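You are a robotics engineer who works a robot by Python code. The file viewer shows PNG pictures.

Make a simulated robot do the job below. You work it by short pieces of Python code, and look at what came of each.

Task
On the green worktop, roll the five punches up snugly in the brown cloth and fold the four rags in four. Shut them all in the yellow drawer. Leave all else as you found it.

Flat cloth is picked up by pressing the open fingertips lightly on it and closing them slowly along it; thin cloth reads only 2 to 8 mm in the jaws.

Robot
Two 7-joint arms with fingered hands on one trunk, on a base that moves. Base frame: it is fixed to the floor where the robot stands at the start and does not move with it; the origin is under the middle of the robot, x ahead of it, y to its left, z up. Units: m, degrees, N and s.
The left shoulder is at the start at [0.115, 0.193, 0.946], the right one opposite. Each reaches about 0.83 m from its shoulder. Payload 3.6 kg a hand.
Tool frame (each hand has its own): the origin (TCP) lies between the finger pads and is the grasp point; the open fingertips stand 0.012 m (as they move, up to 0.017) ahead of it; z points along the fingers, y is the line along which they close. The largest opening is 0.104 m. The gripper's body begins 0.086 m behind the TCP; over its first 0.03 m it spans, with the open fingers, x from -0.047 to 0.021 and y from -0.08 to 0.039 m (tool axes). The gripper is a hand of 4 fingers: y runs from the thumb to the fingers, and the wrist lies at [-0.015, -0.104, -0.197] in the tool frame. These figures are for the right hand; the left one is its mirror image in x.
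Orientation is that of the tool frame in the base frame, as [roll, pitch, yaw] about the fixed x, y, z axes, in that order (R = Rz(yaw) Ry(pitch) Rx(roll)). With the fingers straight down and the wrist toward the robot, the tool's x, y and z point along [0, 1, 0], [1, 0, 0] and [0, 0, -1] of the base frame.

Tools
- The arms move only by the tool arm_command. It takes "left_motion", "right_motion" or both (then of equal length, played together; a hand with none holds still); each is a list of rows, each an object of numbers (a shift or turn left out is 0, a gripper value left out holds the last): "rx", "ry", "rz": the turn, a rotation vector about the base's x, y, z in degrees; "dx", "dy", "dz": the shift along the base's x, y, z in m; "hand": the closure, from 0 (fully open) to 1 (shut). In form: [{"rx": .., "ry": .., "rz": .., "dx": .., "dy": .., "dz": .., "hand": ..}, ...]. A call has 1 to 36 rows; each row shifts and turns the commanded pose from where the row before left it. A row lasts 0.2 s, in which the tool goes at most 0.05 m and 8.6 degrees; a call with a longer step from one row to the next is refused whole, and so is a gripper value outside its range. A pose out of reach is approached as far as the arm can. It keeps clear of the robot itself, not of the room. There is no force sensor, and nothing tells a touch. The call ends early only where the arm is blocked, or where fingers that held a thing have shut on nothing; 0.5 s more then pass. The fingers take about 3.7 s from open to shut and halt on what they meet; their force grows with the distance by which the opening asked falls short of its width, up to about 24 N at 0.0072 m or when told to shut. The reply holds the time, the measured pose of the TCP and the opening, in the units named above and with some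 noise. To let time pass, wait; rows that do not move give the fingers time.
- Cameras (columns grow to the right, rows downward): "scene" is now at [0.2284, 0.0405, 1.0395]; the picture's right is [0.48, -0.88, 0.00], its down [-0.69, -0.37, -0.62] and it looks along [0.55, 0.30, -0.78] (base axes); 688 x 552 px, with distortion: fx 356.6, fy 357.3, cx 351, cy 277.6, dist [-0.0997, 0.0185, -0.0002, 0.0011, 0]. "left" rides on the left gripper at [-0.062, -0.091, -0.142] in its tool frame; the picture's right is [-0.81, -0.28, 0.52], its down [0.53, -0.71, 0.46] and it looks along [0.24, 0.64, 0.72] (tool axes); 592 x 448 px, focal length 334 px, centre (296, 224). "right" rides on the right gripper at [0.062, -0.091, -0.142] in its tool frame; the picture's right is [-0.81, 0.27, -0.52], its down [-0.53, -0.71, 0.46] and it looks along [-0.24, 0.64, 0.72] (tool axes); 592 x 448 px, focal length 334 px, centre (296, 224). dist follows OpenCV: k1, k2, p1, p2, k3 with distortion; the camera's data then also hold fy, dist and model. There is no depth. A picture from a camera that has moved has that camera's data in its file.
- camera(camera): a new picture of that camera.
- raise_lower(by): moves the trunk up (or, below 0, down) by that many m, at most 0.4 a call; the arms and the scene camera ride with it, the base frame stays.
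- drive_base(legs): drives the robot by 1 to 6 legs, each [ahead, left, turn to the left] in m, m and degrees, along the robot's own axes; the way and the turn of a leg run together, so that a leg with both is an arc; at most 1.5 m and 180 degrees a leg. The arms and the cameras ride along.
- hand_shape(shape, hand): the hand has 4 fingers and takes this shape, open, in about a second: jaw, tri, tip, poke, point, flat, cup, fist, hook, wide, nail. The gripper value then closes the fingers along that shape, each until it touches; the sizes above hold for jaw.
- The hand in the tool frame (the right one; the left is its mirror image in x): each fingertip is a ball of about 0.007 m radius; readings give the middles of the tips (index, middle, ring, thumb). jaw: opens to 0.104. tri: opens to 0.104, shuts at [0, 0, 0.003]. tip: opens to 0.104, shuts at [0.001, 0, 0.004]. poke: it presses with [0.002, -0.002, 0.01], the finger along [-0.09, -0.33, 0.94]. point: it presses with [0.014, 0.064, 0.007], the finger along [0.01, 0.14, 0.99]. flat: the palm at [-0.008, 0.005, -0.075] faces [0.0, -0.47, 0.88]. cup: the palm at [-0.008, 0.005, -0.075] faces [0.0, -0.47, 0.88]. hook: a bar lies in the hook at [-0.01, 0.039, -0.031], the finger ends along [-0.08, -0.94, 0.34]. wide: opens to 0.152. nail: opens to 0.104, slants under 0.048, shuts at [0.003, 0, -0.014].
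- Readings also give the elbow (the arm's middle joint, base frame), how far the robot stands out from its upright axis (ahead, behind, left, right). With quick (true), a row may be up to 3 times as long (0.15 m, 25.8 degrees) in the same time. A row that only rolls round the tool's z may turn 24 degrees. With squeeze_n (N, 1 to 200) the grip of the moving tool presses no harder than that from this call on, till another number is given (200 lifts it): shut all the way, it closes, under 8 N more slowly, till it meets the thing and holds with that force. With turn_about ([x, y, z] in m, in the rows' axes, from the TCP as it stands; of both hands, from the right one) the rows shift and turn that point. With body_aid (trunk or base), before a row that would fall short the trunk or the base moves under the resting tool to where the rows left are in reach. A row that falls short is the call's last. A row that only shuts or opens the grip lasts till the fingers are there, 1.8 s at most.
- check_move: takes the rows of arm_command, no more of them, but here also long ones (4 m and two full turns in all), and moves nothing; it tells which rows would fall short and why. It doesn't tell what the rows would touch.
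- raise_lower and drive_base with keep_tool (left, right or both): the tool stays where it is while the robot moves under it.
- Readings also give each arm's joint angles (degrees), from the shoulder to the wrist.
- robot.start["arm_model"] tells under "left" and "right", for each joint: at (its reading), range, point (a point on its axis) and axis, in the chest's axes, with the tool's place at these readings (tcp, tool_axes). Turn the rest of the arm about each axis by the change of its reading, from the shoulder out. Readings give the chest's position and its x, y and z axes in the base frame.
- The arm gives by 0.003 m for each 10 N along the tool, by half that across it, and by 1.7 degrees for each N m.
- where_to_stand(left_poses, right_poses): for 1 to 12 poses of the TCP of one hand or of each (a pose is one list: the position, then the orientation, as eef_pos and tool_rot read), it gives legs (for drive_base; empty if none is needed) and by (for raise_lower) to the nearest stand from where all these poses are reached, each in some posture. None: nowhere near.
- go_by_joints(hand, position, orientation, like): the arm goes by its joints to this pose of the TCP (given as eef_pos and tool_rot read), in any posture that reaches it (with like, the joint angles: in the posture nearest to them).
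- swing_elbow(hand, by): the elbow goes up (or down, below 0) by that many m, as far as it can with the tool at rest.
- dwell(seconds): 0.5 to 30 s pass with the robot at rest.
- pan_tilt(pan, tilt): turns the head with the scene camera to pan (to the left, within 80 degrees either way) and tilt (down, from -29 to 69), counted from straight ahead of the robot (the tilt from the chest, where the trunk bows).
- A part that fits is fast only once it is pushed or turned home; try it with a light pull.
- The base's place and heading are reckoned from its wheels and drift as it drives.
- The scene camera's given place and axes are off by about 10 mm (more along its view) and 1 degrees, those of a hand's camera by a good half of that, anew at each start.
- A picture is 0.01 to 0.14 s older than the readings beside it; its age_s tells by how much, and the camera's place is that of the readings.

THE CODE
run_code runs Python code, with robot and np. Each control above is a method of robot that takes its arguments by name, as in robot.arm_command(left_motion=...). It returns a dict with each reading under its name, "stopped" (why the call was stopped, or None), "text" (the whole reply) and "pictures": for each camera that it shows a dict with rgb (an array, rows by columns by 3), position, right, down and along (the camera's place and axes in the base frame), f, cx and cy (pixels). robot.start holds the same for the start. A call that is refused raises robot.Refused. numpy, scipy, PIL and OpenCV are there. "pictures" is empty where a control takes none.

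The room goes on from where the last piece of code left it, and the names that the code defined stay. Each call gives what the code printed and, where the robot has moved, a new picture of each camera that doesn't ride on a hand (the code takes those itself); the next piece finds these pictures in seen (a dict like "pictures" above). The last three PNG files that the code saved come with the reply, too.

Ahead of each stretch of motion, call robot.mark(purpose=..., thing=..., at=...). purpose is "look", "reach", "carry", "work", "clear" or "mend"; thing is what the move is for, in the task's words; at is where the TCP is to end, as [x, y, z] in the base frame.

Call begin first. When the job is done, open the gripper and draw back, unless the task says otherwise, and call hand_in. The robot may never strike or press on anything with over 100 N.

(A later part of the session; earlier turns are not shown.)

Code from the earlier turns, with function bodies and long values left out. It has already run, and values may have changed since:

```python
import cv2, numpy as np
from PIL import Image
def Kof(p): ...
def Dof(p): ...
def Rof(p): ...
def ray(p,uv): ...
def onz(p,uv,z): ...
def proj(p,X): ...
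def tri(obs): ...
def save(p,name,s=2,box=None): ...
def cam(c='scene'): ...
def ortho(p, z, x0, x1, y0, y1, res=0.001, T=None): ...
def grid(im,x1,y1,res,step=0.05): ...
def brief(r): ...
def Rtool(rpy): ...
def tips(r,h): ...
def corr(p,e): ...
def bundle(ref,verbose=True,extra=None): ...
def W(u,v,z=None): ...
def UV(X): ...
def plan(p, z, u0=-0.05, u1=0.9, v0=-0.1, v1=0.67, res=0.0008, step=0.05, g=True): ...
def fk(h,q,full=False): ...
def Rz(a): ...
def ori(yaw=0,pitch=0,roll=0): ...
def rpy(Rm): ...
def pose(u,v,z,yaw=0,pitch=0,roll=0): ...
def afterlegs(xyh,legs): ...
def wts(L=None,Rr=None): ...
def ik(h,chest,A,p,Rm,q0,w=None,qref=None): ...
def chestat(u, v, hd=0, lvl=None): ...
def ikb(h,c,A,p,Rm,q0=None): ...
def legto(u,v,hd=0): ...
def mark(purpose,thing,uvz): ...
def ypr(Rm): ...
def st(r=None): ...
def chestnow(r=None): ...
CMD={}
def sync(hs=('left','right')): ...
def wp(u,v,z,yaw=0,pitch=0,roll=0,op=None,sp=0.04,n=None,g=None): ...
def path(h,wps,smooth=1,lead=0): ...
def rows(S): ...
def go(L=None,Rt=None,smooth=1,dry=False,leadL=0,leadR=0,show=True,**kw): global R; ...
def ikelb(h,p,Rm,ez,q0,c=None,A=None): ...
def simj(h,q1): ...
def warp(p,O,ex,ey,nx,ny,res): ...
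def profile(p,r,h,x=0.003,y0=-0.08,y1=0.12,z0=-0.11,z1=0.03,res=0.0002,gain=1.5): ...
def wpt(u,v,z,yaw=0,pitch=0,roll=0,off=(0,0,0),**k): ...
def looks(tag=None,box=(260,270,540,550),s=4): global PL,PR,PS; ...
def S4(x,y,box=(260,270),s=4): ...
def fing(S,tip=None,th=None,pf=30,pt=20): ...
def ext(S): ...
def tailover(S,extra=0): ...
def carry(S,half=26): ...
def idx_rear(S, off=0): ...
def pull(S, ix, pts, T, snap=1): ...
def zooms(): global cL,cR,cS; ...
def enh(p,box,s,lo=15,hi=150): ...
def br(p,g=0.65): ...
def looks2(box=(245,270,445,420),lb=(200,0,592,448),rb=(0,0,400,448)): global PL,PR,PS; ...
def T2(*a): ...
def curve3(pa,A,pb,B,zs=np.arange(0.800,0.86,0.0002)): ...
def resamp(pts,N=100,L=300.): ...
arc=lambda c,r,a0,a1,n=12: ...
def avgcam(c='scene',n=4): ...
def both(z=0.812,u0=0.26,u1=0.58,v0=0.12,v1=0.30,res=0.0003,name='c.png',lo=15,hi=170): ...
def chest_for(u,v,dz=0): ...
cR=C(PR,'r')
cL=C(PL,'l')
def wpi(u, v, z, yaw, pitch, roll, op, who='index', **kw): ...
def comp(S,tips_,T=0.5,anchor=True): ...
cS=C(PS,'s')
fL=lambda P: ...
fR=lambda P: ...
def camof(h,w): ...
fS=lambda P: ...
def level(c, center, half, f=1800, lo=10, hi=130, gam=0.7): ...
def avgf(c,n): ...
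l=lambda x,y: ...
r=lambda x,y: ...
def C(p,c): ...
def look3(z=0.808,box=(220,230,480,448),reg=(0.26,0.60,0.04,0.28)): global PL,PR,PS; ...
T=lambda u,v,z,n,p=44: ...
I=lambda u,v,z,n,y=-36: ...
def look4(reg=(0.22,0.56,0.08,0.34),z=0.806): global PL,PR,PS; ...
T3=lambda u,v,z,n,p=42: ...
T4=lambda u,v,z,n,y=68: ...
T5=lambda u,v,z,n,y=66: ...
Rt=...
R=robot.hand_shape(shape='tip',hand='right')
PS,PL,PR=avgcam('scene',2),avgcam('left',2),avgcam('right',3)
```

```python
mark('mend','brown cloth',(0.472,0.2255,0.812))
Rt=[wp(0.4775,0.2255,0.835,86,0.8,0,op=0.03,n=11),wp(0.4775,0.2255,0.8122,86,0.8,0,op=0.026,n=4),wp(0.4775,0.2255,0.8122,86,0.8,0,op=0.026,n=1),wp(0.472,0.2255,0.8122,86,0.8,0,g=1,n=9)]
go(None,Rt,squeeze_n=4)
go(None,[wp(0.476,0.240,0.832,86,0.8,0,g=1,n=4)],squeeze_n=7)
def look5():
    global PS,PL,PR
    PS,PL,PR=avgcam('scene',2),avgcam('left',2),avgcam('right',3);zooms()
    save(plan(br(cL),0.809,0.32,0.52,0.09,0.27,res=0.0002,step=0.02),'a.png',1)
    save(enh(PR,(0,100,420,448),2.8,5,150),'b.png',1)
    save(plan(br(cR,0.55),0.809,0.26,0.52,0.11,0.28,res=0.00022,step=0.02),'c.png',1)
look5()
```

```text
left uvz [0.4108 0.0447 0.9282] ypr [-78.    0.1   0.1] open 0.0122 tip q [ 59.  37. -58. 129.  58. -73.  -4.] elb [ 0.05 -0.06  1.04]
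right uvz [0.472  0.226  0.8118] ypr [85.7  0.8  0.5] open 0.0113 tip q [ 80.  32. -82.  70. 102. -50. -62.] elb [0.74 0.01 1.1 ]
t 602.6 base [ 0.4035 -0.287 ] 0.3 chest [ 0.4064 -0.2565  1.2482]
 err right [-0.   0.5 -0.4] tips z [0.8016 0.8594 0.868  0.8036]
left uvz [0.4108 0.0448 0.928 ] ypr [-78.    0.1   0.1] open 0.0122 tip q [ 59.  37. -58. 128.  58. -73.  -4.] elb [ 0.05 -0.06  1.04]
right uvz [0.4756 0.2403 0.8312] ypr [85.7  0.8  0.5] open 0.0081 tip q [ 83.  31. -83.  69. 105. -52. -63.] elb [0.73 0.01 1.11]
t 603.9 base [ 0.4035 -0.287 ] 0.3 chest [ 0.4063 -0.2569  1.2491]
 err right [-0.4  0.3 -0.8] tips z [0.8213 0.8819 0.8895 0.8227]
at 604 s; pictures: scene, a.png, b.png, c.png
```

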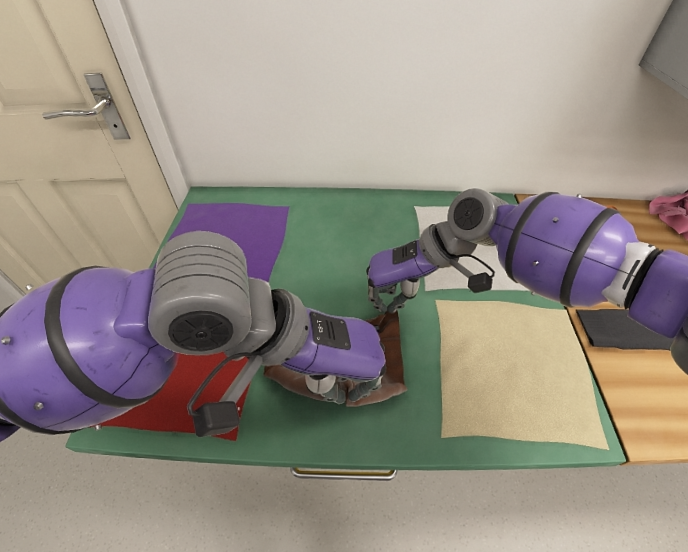

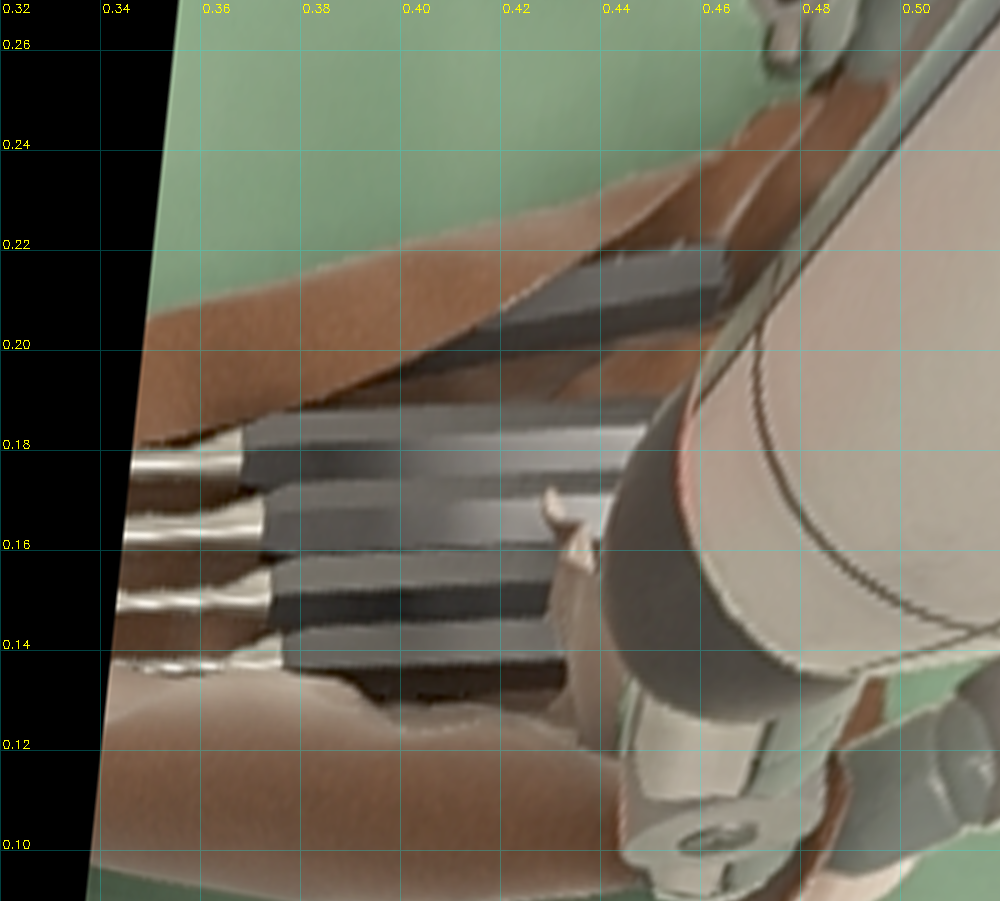

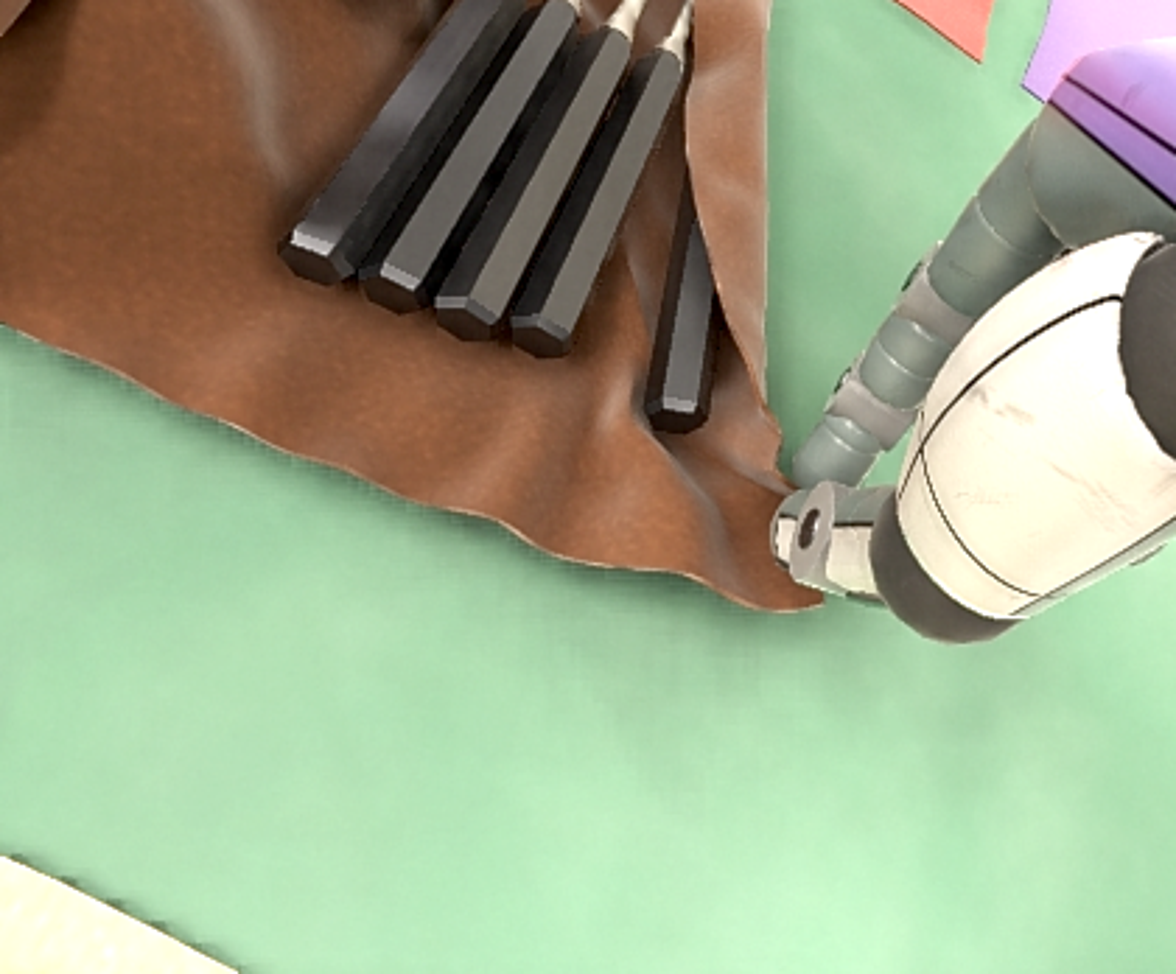

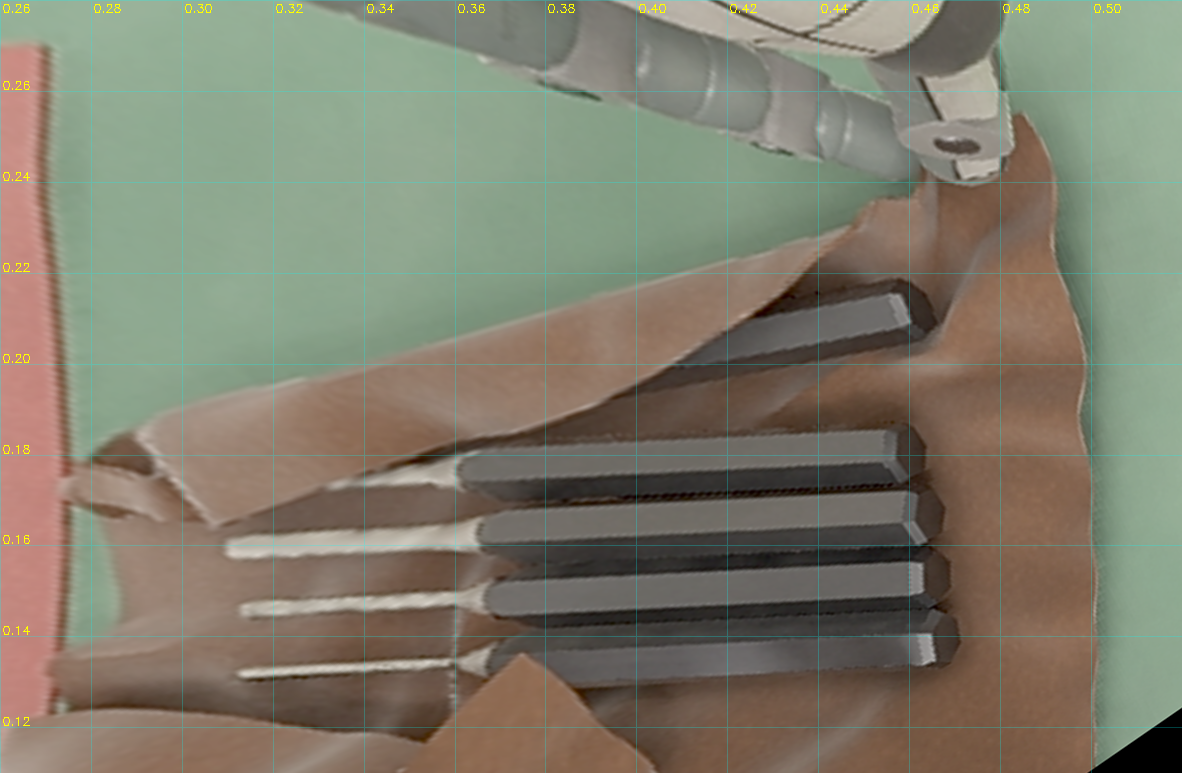

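```python
mark('mend','brown cloth',(0.484,0.160,0.826))
Rt=[wp(0.478,0.228,0.846,86,0.8,0,g=1,n=3),wp(0.482,0.200,0.852,86,0.8,0,g=1,n=3),wp(0.484,0.174,0.841,86,0.8,0,g=1,n=3),wp(0.484,0.160,0.827,86,0.8,0,g=1,n=3)]
go(None,Rt,squeeze_n=7)
look5()
```

```text
STOPPED: stopped in row 9 (right hand): the held thing left the tool; the commanded pose is now the measured one
left uvz [0.4107 0.0448 0.9281] ypr [-78.    0.1   0.1] open 0.0122 tip q [ 59.  37. -58. 128.  58. -73.  -4.] elb [ 0.05 -0.06  1.04]
right uvz [0.4829 0.1832 0.8438] ypr [85.7  0.8  0.6] open 0.0 tip q [ 82.  41. -85.  88.  98. -47. -51.] elb [ 0.78 -0.01  1.12]
t 606.1 base [ 0.4035 -0.287 ] 0.3 chest [ 0.4064 -0.2569  1.249 ]
Traceback (most recent call last):
  File "code219", line 3, in <module>
    go(None,Rt,squeeze_n=7)
    ~~^^^^^^^^^^^^^^^^^^^^^
  File "code14", line 51, in go
    st();sync(list(S));raise RuntimeError('stopped: '+str(R['stopped']))
                       ^^^^^^^^^^^^^^^^^^^^^^^^^^^^^^^^^^^^^^^^^^^^^^^^^
RuntimeError: stopped: stopped in row 9 (right hand): the held thing left the tool; the commanded pose is now the measured one
at 606 s; pictures: scene
```

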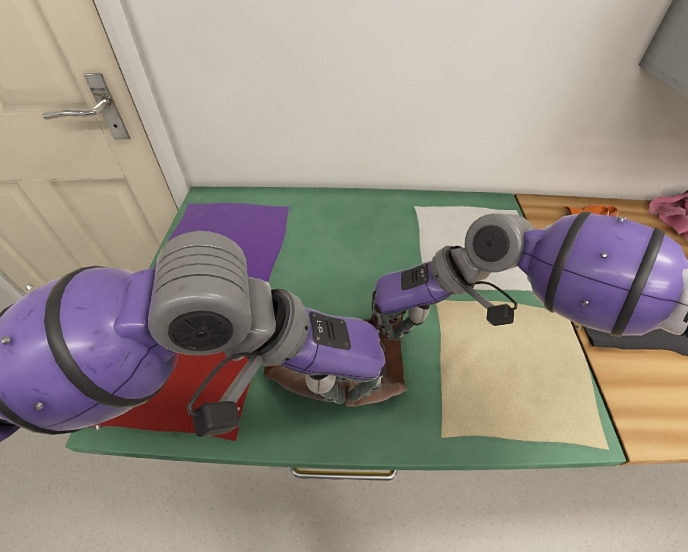

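```python
look5();print(R['right_fingertips'])
```

```text
[[0.0017, 0.0047, 0.0032], [-0.0081, -0.0037, -0.0502], [-0.0248, -0.0063, -0.0576], [-0.0001, -0.0059, 0.0033]]
at 606 s; pictures: a.png, b.png, c.png
```

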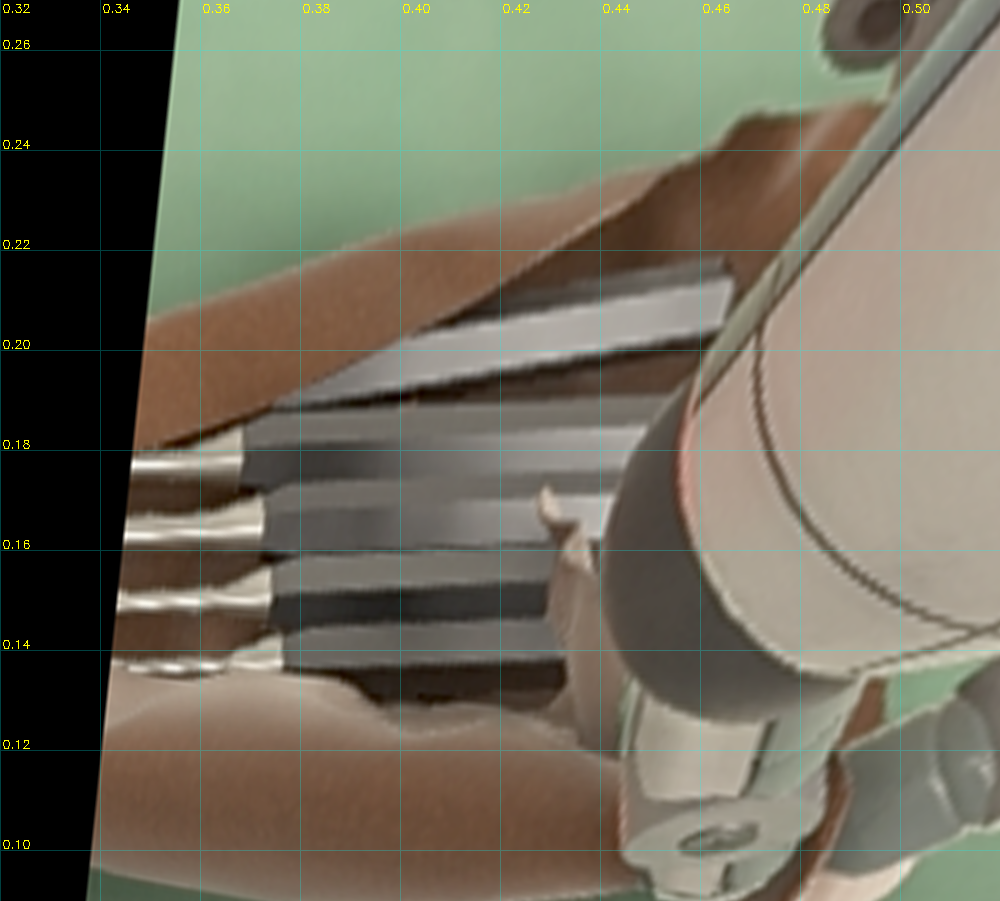

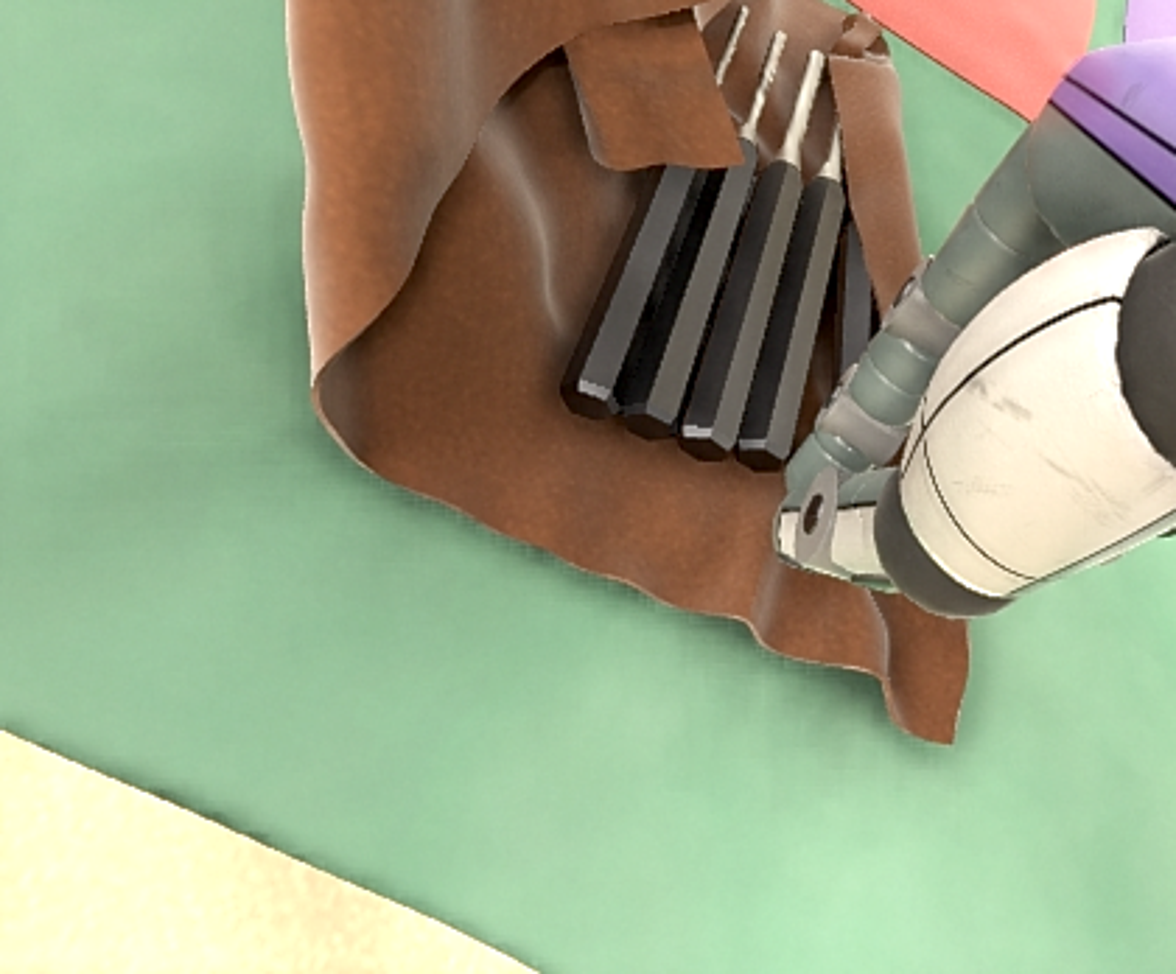

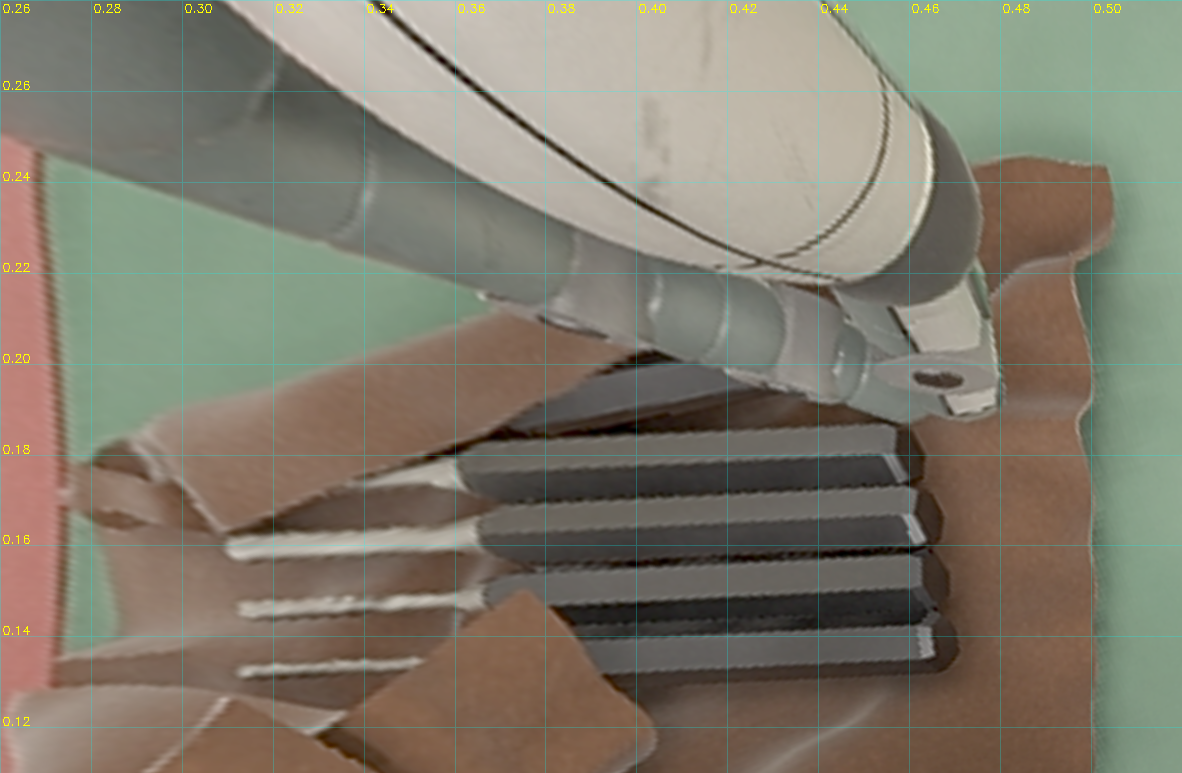

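```python
CMD['right'][2]=1.0
g=CMD['left'][2];sync(['left']);CMD['left'][2]=g
L=[wp(0.409,0.010,0.895,-80,0,8,g=1,n=4),wp(0.405,-0.020,0.845,-84,0,17,g=1,n=4),wp(0.404,-0.026,0.822,-86,0,20,g=1,n=2)]
Rt=[wp(0.49,0.20,0.86,84,0.8,0,op=0.02,n=3),wp(0.53,0.24,0.875,70,0.8,0,op=0.036,n=6)]
print(go(L,Rt,dry=True))
```

```text
rows 10 in reach
True
at 606 s; pictures: scene
```

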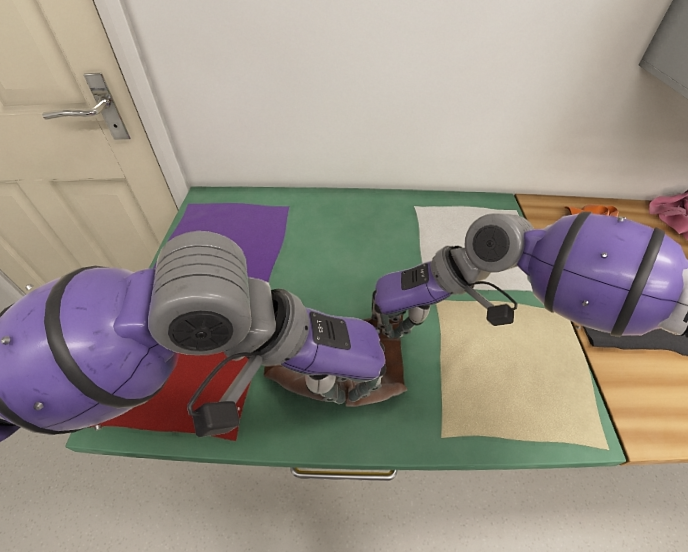

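```python
mark('mend','brown cloth',(0.404,-0.019,0.822))
L=[wp(0.409,0.012,0.895,-80,0,8,g=1,n=4),wp(0.405,-0.015,0.845,-84,0,17,g=1,n=4),wp(0.404,-0.019,0.822,-86,0,20,g=1,n=2)]
go(L,Rt,squeeze_n=7,show=False)
L=[wp(0.404,-0.019,0.822,-86,0,20,op=0.03,n=5),wp(0.40,-0.015,0.86,-84,0,16,op=0.036,n=2),wp(0.33,0.06,0.92,-72,0,4,op=0.036,n=3),wp(0.27,0.18,0.90,-62,0.8,0,op=0.036,n=4)]
go(L,None,squeeze_n=7)
def look6(reg=(0.22,0.56,-0.04,0.28),z=0.805):
    global PS,PL,PR
    PS,PL,PR=avgcam('scene',3),avgcam('left',2),avgcam('right',3);zooms()
    save(np.hstack([br(PL)['rgb'],br(PR)['rgb']]),'a.png',1.5)
    save(plan(br(cS),z,*reg,res=0.0004,step=0.02),'b.png',1.2)
    o=[plan(br(c,0.6),z,*reg,res=0.0004,step=0.02) for c in (cL,cR)]
    Image.fromarray(np.hstack(o)).save('c.png')
look6()
```

```text
left uvz [0.2698 0.18   0.9005] ypr [-62.3   1.    0.2] open 0.0365 tip q [ 58.  48. -47. 105.  73. -61. -23.] elb [-0.01 -0.09  1.08]
right uvz [0.5302 0.2398 0.875 ] ypr [70.3  0.9 -0.2] open 0.038 tip q [ 84.  44. -81.  83.  98. -47. -43.] elb [ 0.79 -0.02  1.14]
t 612.7 base [ 0.4035 -0.287 ] 0.3 chest [ 0.4064 -0.2569  1.249 ]
 err left [-0.2 -0.   0.5] tips z [0.8906 0.9409 0.9491 0.8901]
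at 613 s; pictures: scene, a.png, b.png, c.png
```

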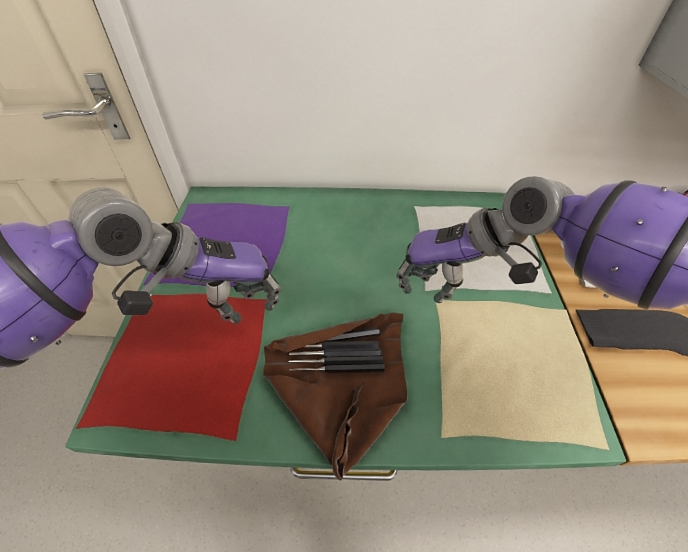

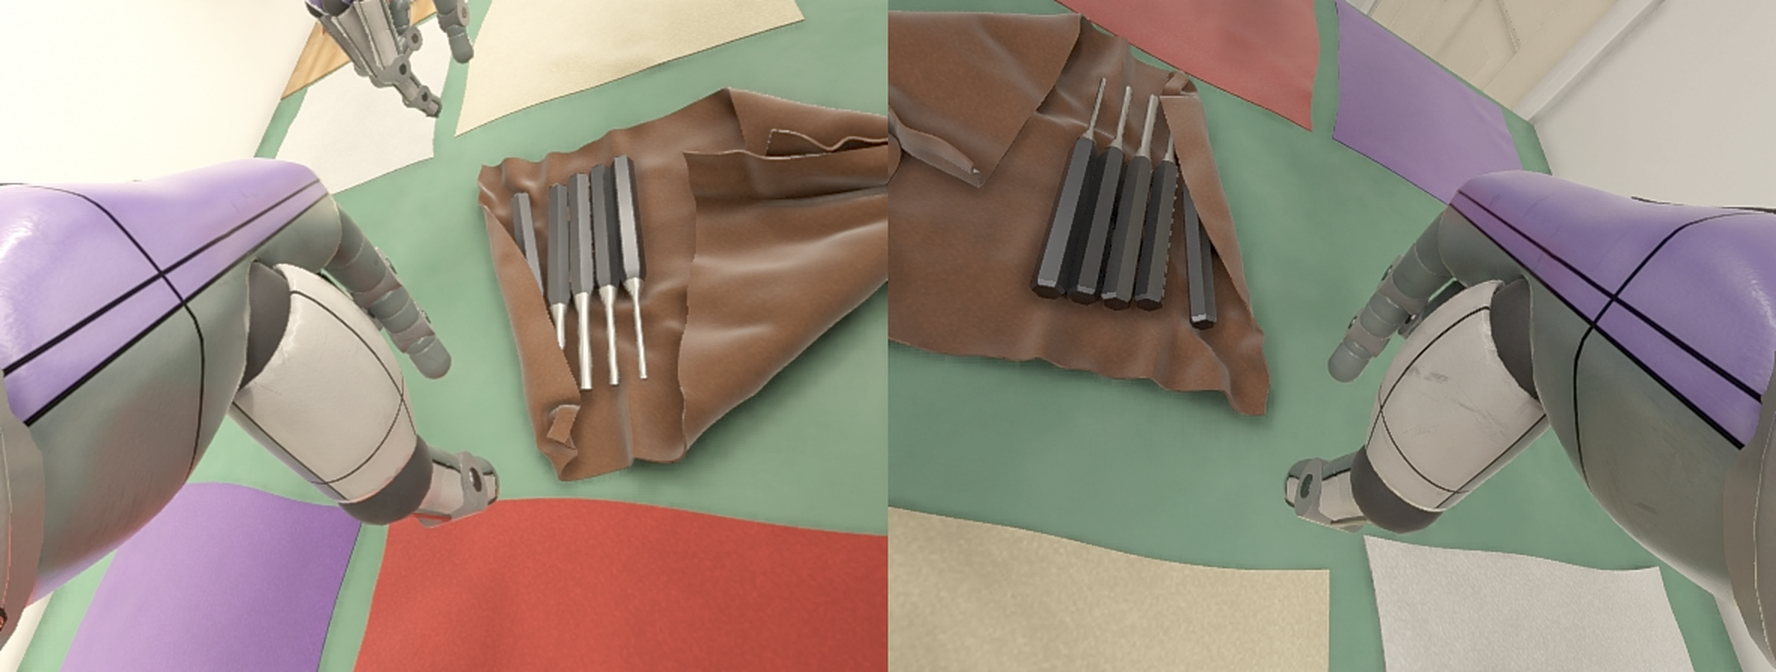

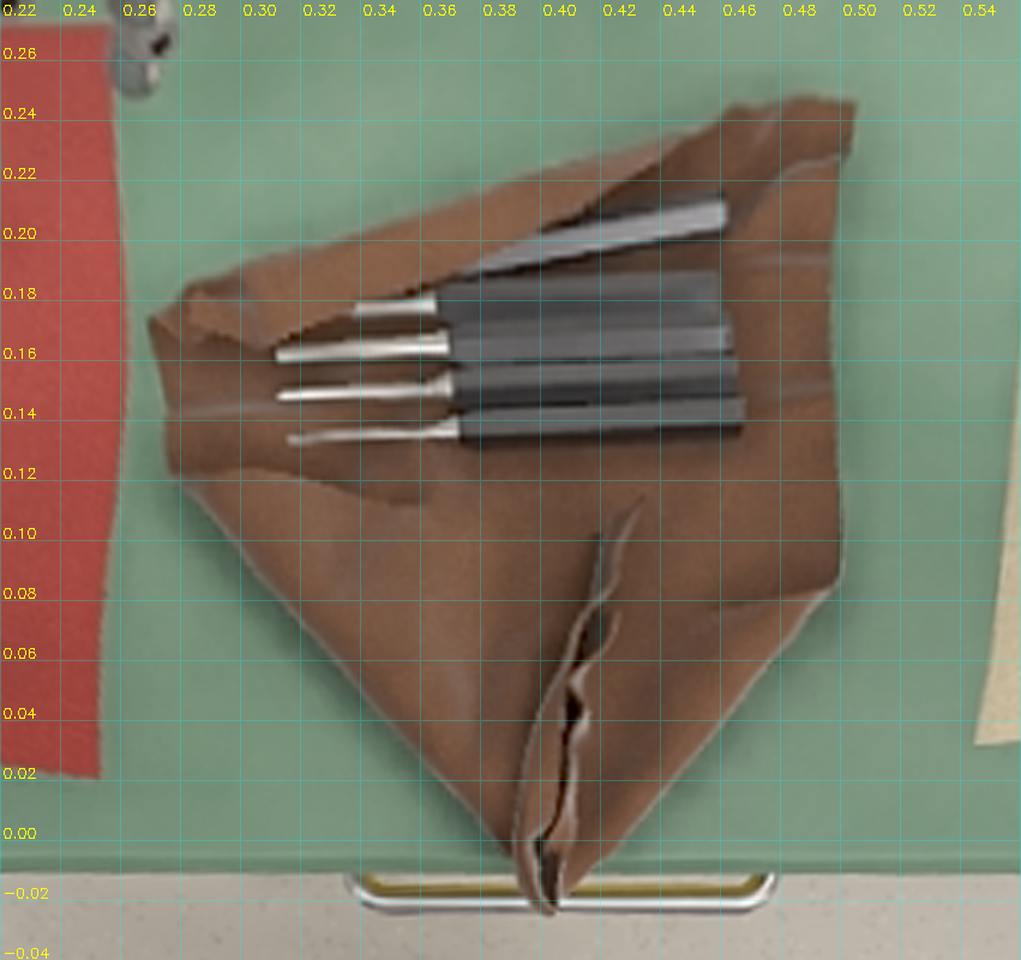

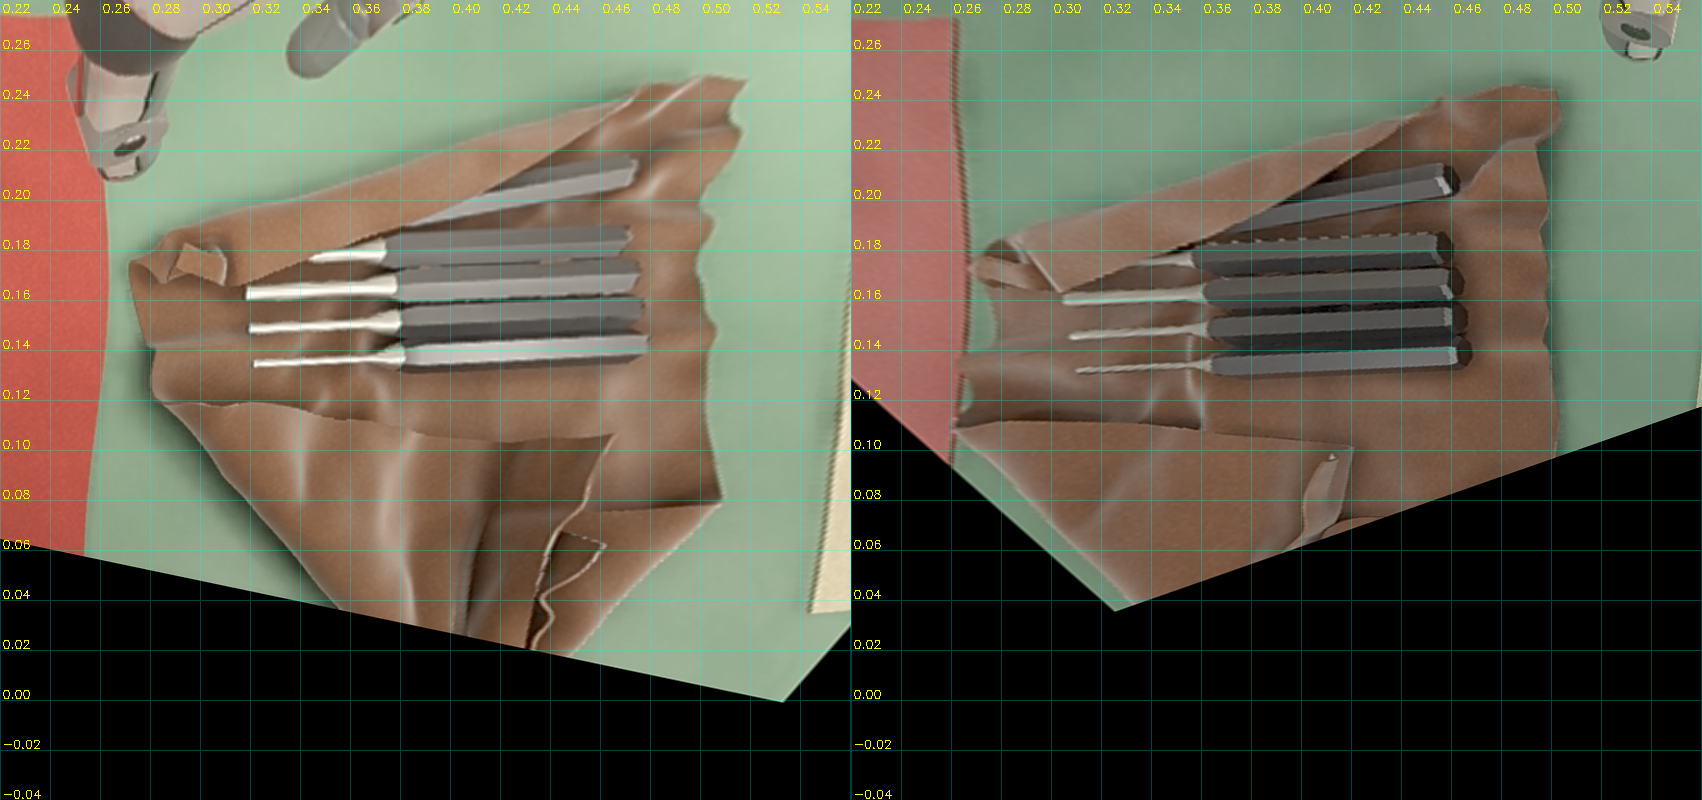

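```python
PS,PL,PR=avgcam('scene',4),avgcam('left',6),avgcam('right',6);zooms()
a=level(cL,W(0.295,0.175,0.808),(450,330),f=4200,lo=20,hi=170);b=level(cR,W(0.295,0.175,0.808),(450,330),f=6500,lo=10,hi=140)
Image.fromarray(np.hstack([a,b])).save('a.png')
save(plan(br(cL,0.7),0.810,0.255,0.355,0.135,0.215,res=0.0001,step=0.01),'b.png',1)
save(plan(br(cS,0.55),0.810,0.255,0.355,0.135,0.215,res=0.0001,step=0.01),'c.png',1)
```

```text
at 613 s; pictures: a.png, b.png, c.png
```

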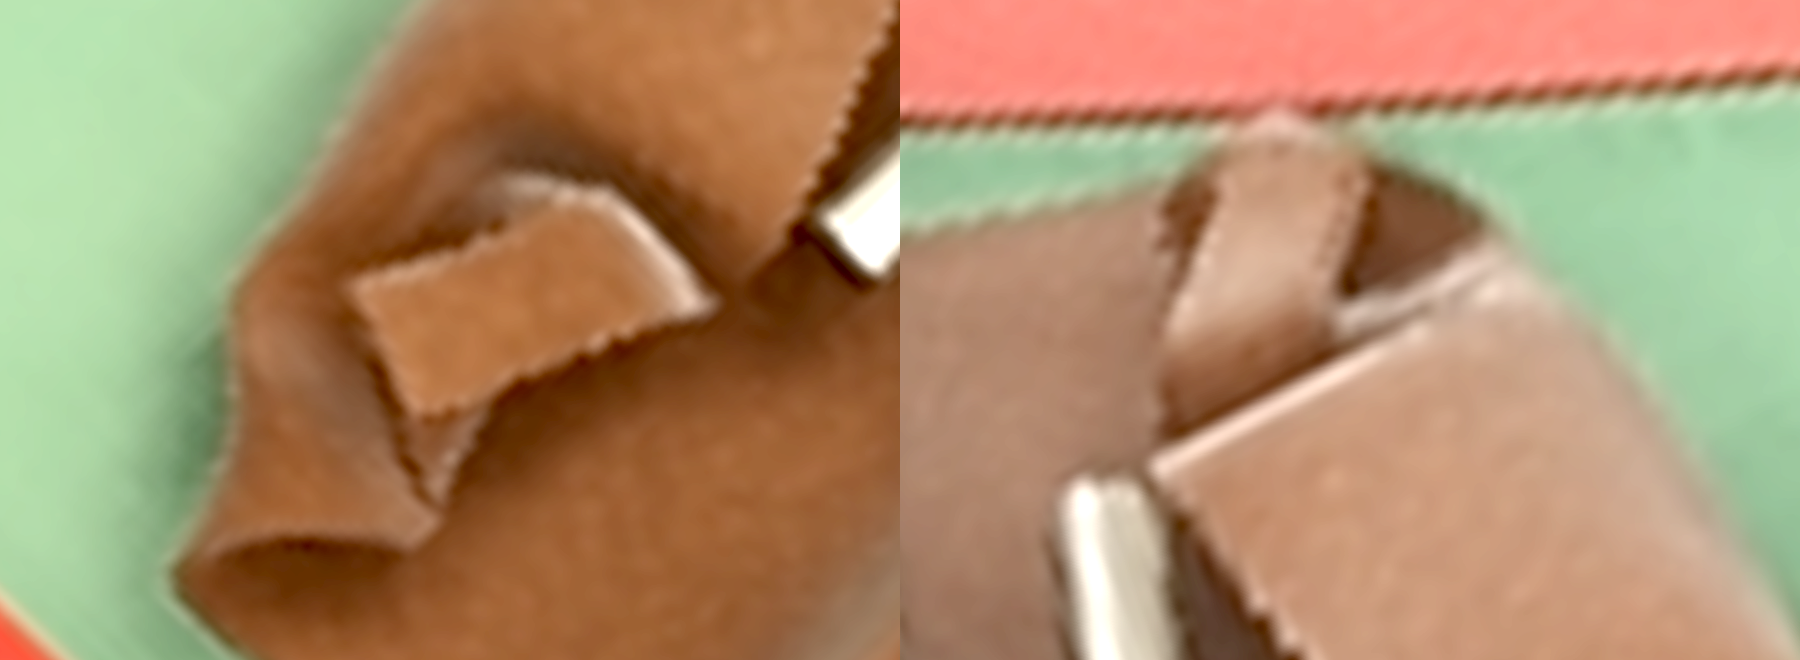

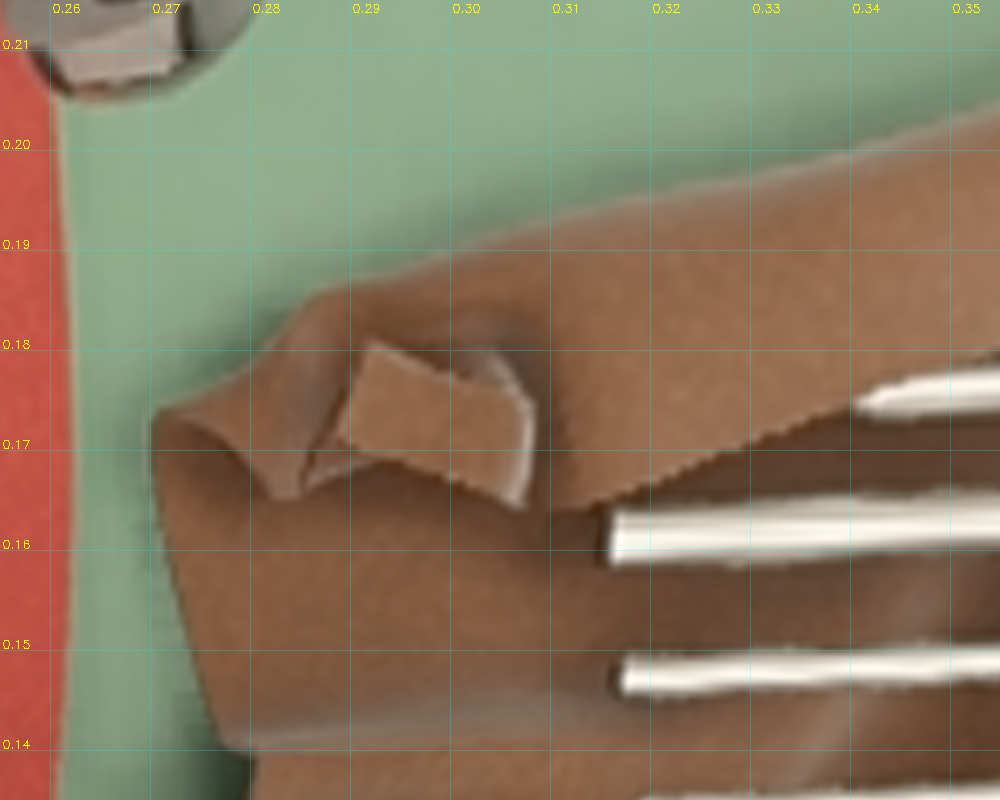

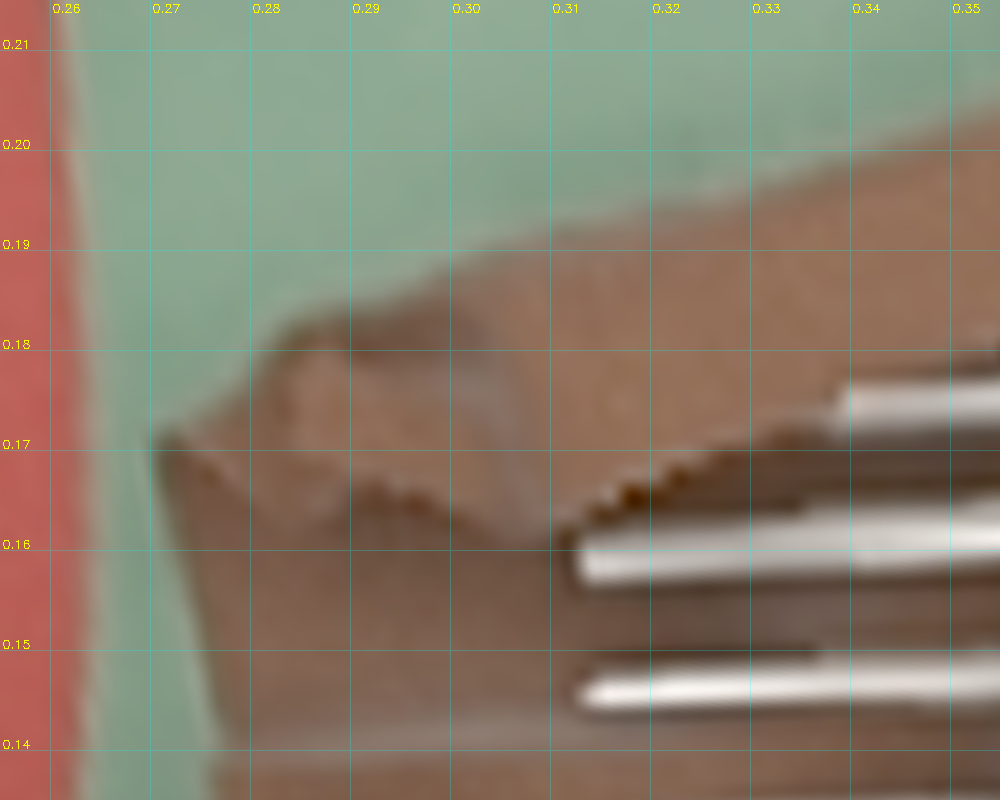

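```python
save(enh(PL,(300,90,440,330),4,20,190),'a.png',1)
save(enh(PR,(130,50,270,290),4,10,160),'b.png',1)
a=plan(br(cL,0.7),0.815,0.35,0.52,0.12,0.26,res=0.0002,step=0.01);b=plan(br(cR,0.55),0.815,0.35,0.52,0.12,0.26,res=0.0002,step=0.01)
Image.fromarray(np.hstack([a,b])).save('c.png')
print(UV(cL['position']),UV(cR['position']))
```

```text
[0.2104 0.0868 1.0389] [0.6006 0.1513 1.0163]
at 613 s; pictures: a.png, b.png, c.png
```

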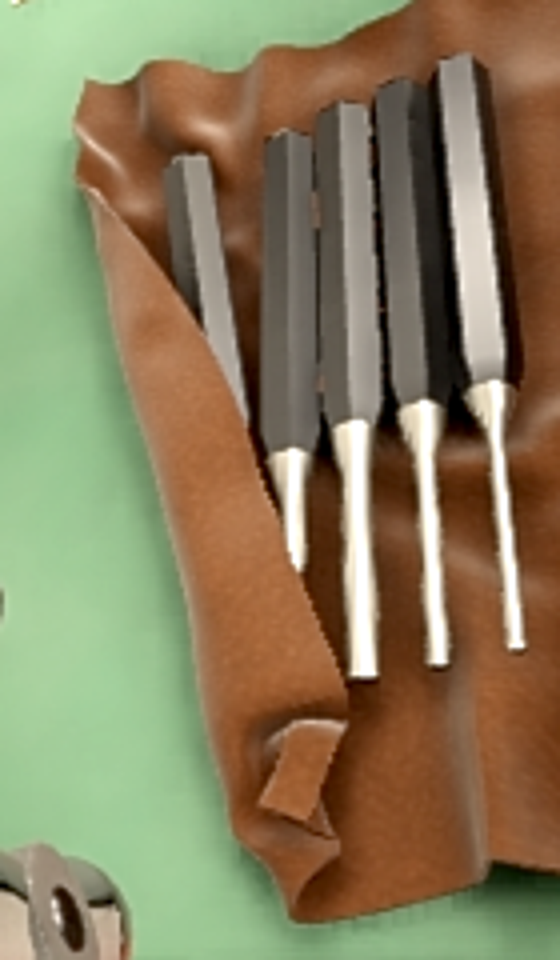

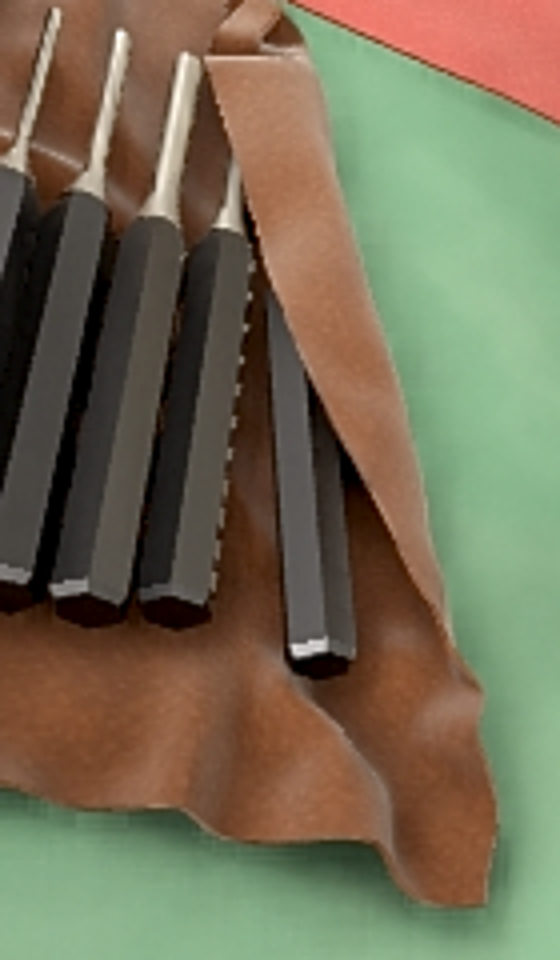

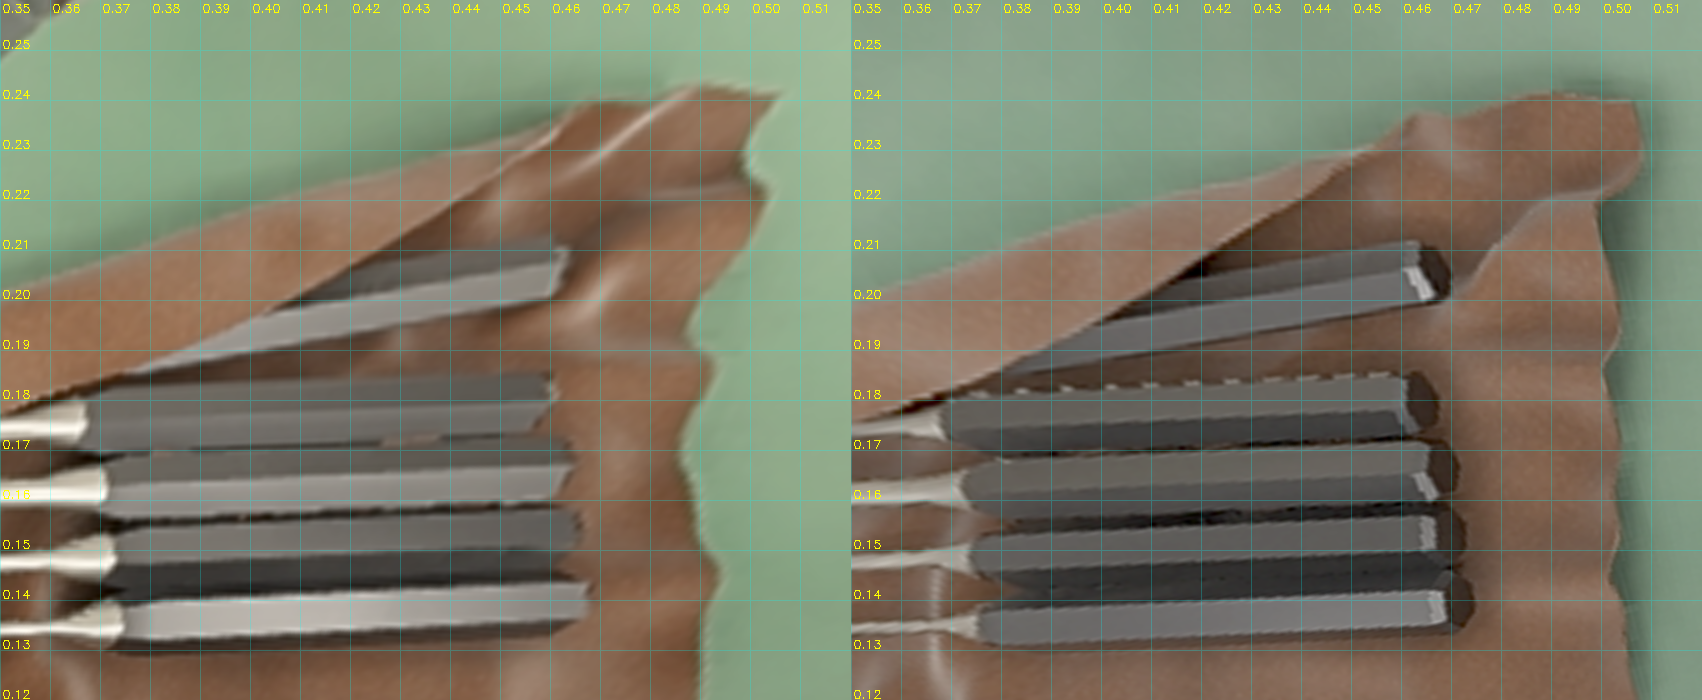

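```python
for h in ('left','right'):
    g=CMD[h][2];sync([h]);CMD[h][2]=g
mark('mend','brown cloth',(0.291,0.172,0.8205))
L=[wp(0.291,0.172,0.85,-25,0.8,0,op=0.032,n=6),wp(0.291,0.172,0.8205,-18,0.8,0,op=0.03,n=4),wp(0.291,0.172,0.8205,-18,0.8,0,g=1,n=9)]
go(L,None,squeeze_n=5)
print(R['left_fingertips'])
def look7(reg=(0.24,0.53,0.09,0.28),z=0.808):
    global PS,PL,PR
    PS,PL,PR=avgcam('scene',3),avgcam('left',2),avgcam('right',3);zooms()
    save(np.hstack([br(PL)['rgb'][:,200:],br(PR)['rgb'][:,:392]]),'a.png',2)
    save(plan(br(cS),z,*reg,res=0.0003,step=0.02),'b.png',1.2)
    o=[plan(br(c,0.6),z,*reg,res=0.00033,step=0.02) for c in (cL,cR)]
    Image.fromarray(np.hstack(o)).save('c.png')
look7()
```

```text
left uvz [0.291  0.1712 0.8202] ypr [-17.5   0.4  -0. ] open 0.007 tip q [ 42.  38. -46. 111.  20. -65.  35.] elb [ 0.04 -0.13  1.01]
right uvz [0.5302 0.2396 0.8749] ypr [70.3  0.9 -0.2] open 0.038 tip q [ 85.  44. -81.  83.  98. -48. -43.] elb [ 0.79 -0.02  1.14]
t 618.8 base [ 0.4035 -0.287 ] 0.3 chest [ 0.4063 -0.2568  1.2487]
 err left [-0.  -0.8 -0.3] tips z [0.8109 0.8669 0.8764 0.8107]
[[-0.0025, 0.0053, 0.0023], [0.0082, -0.0044, -0.0537], [0.0247, -0.0055, -0.0632], [0.0004, -0.0071, 0.0025]]
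at 619 s; pictures: scene, a.png, b.png, c.png
```

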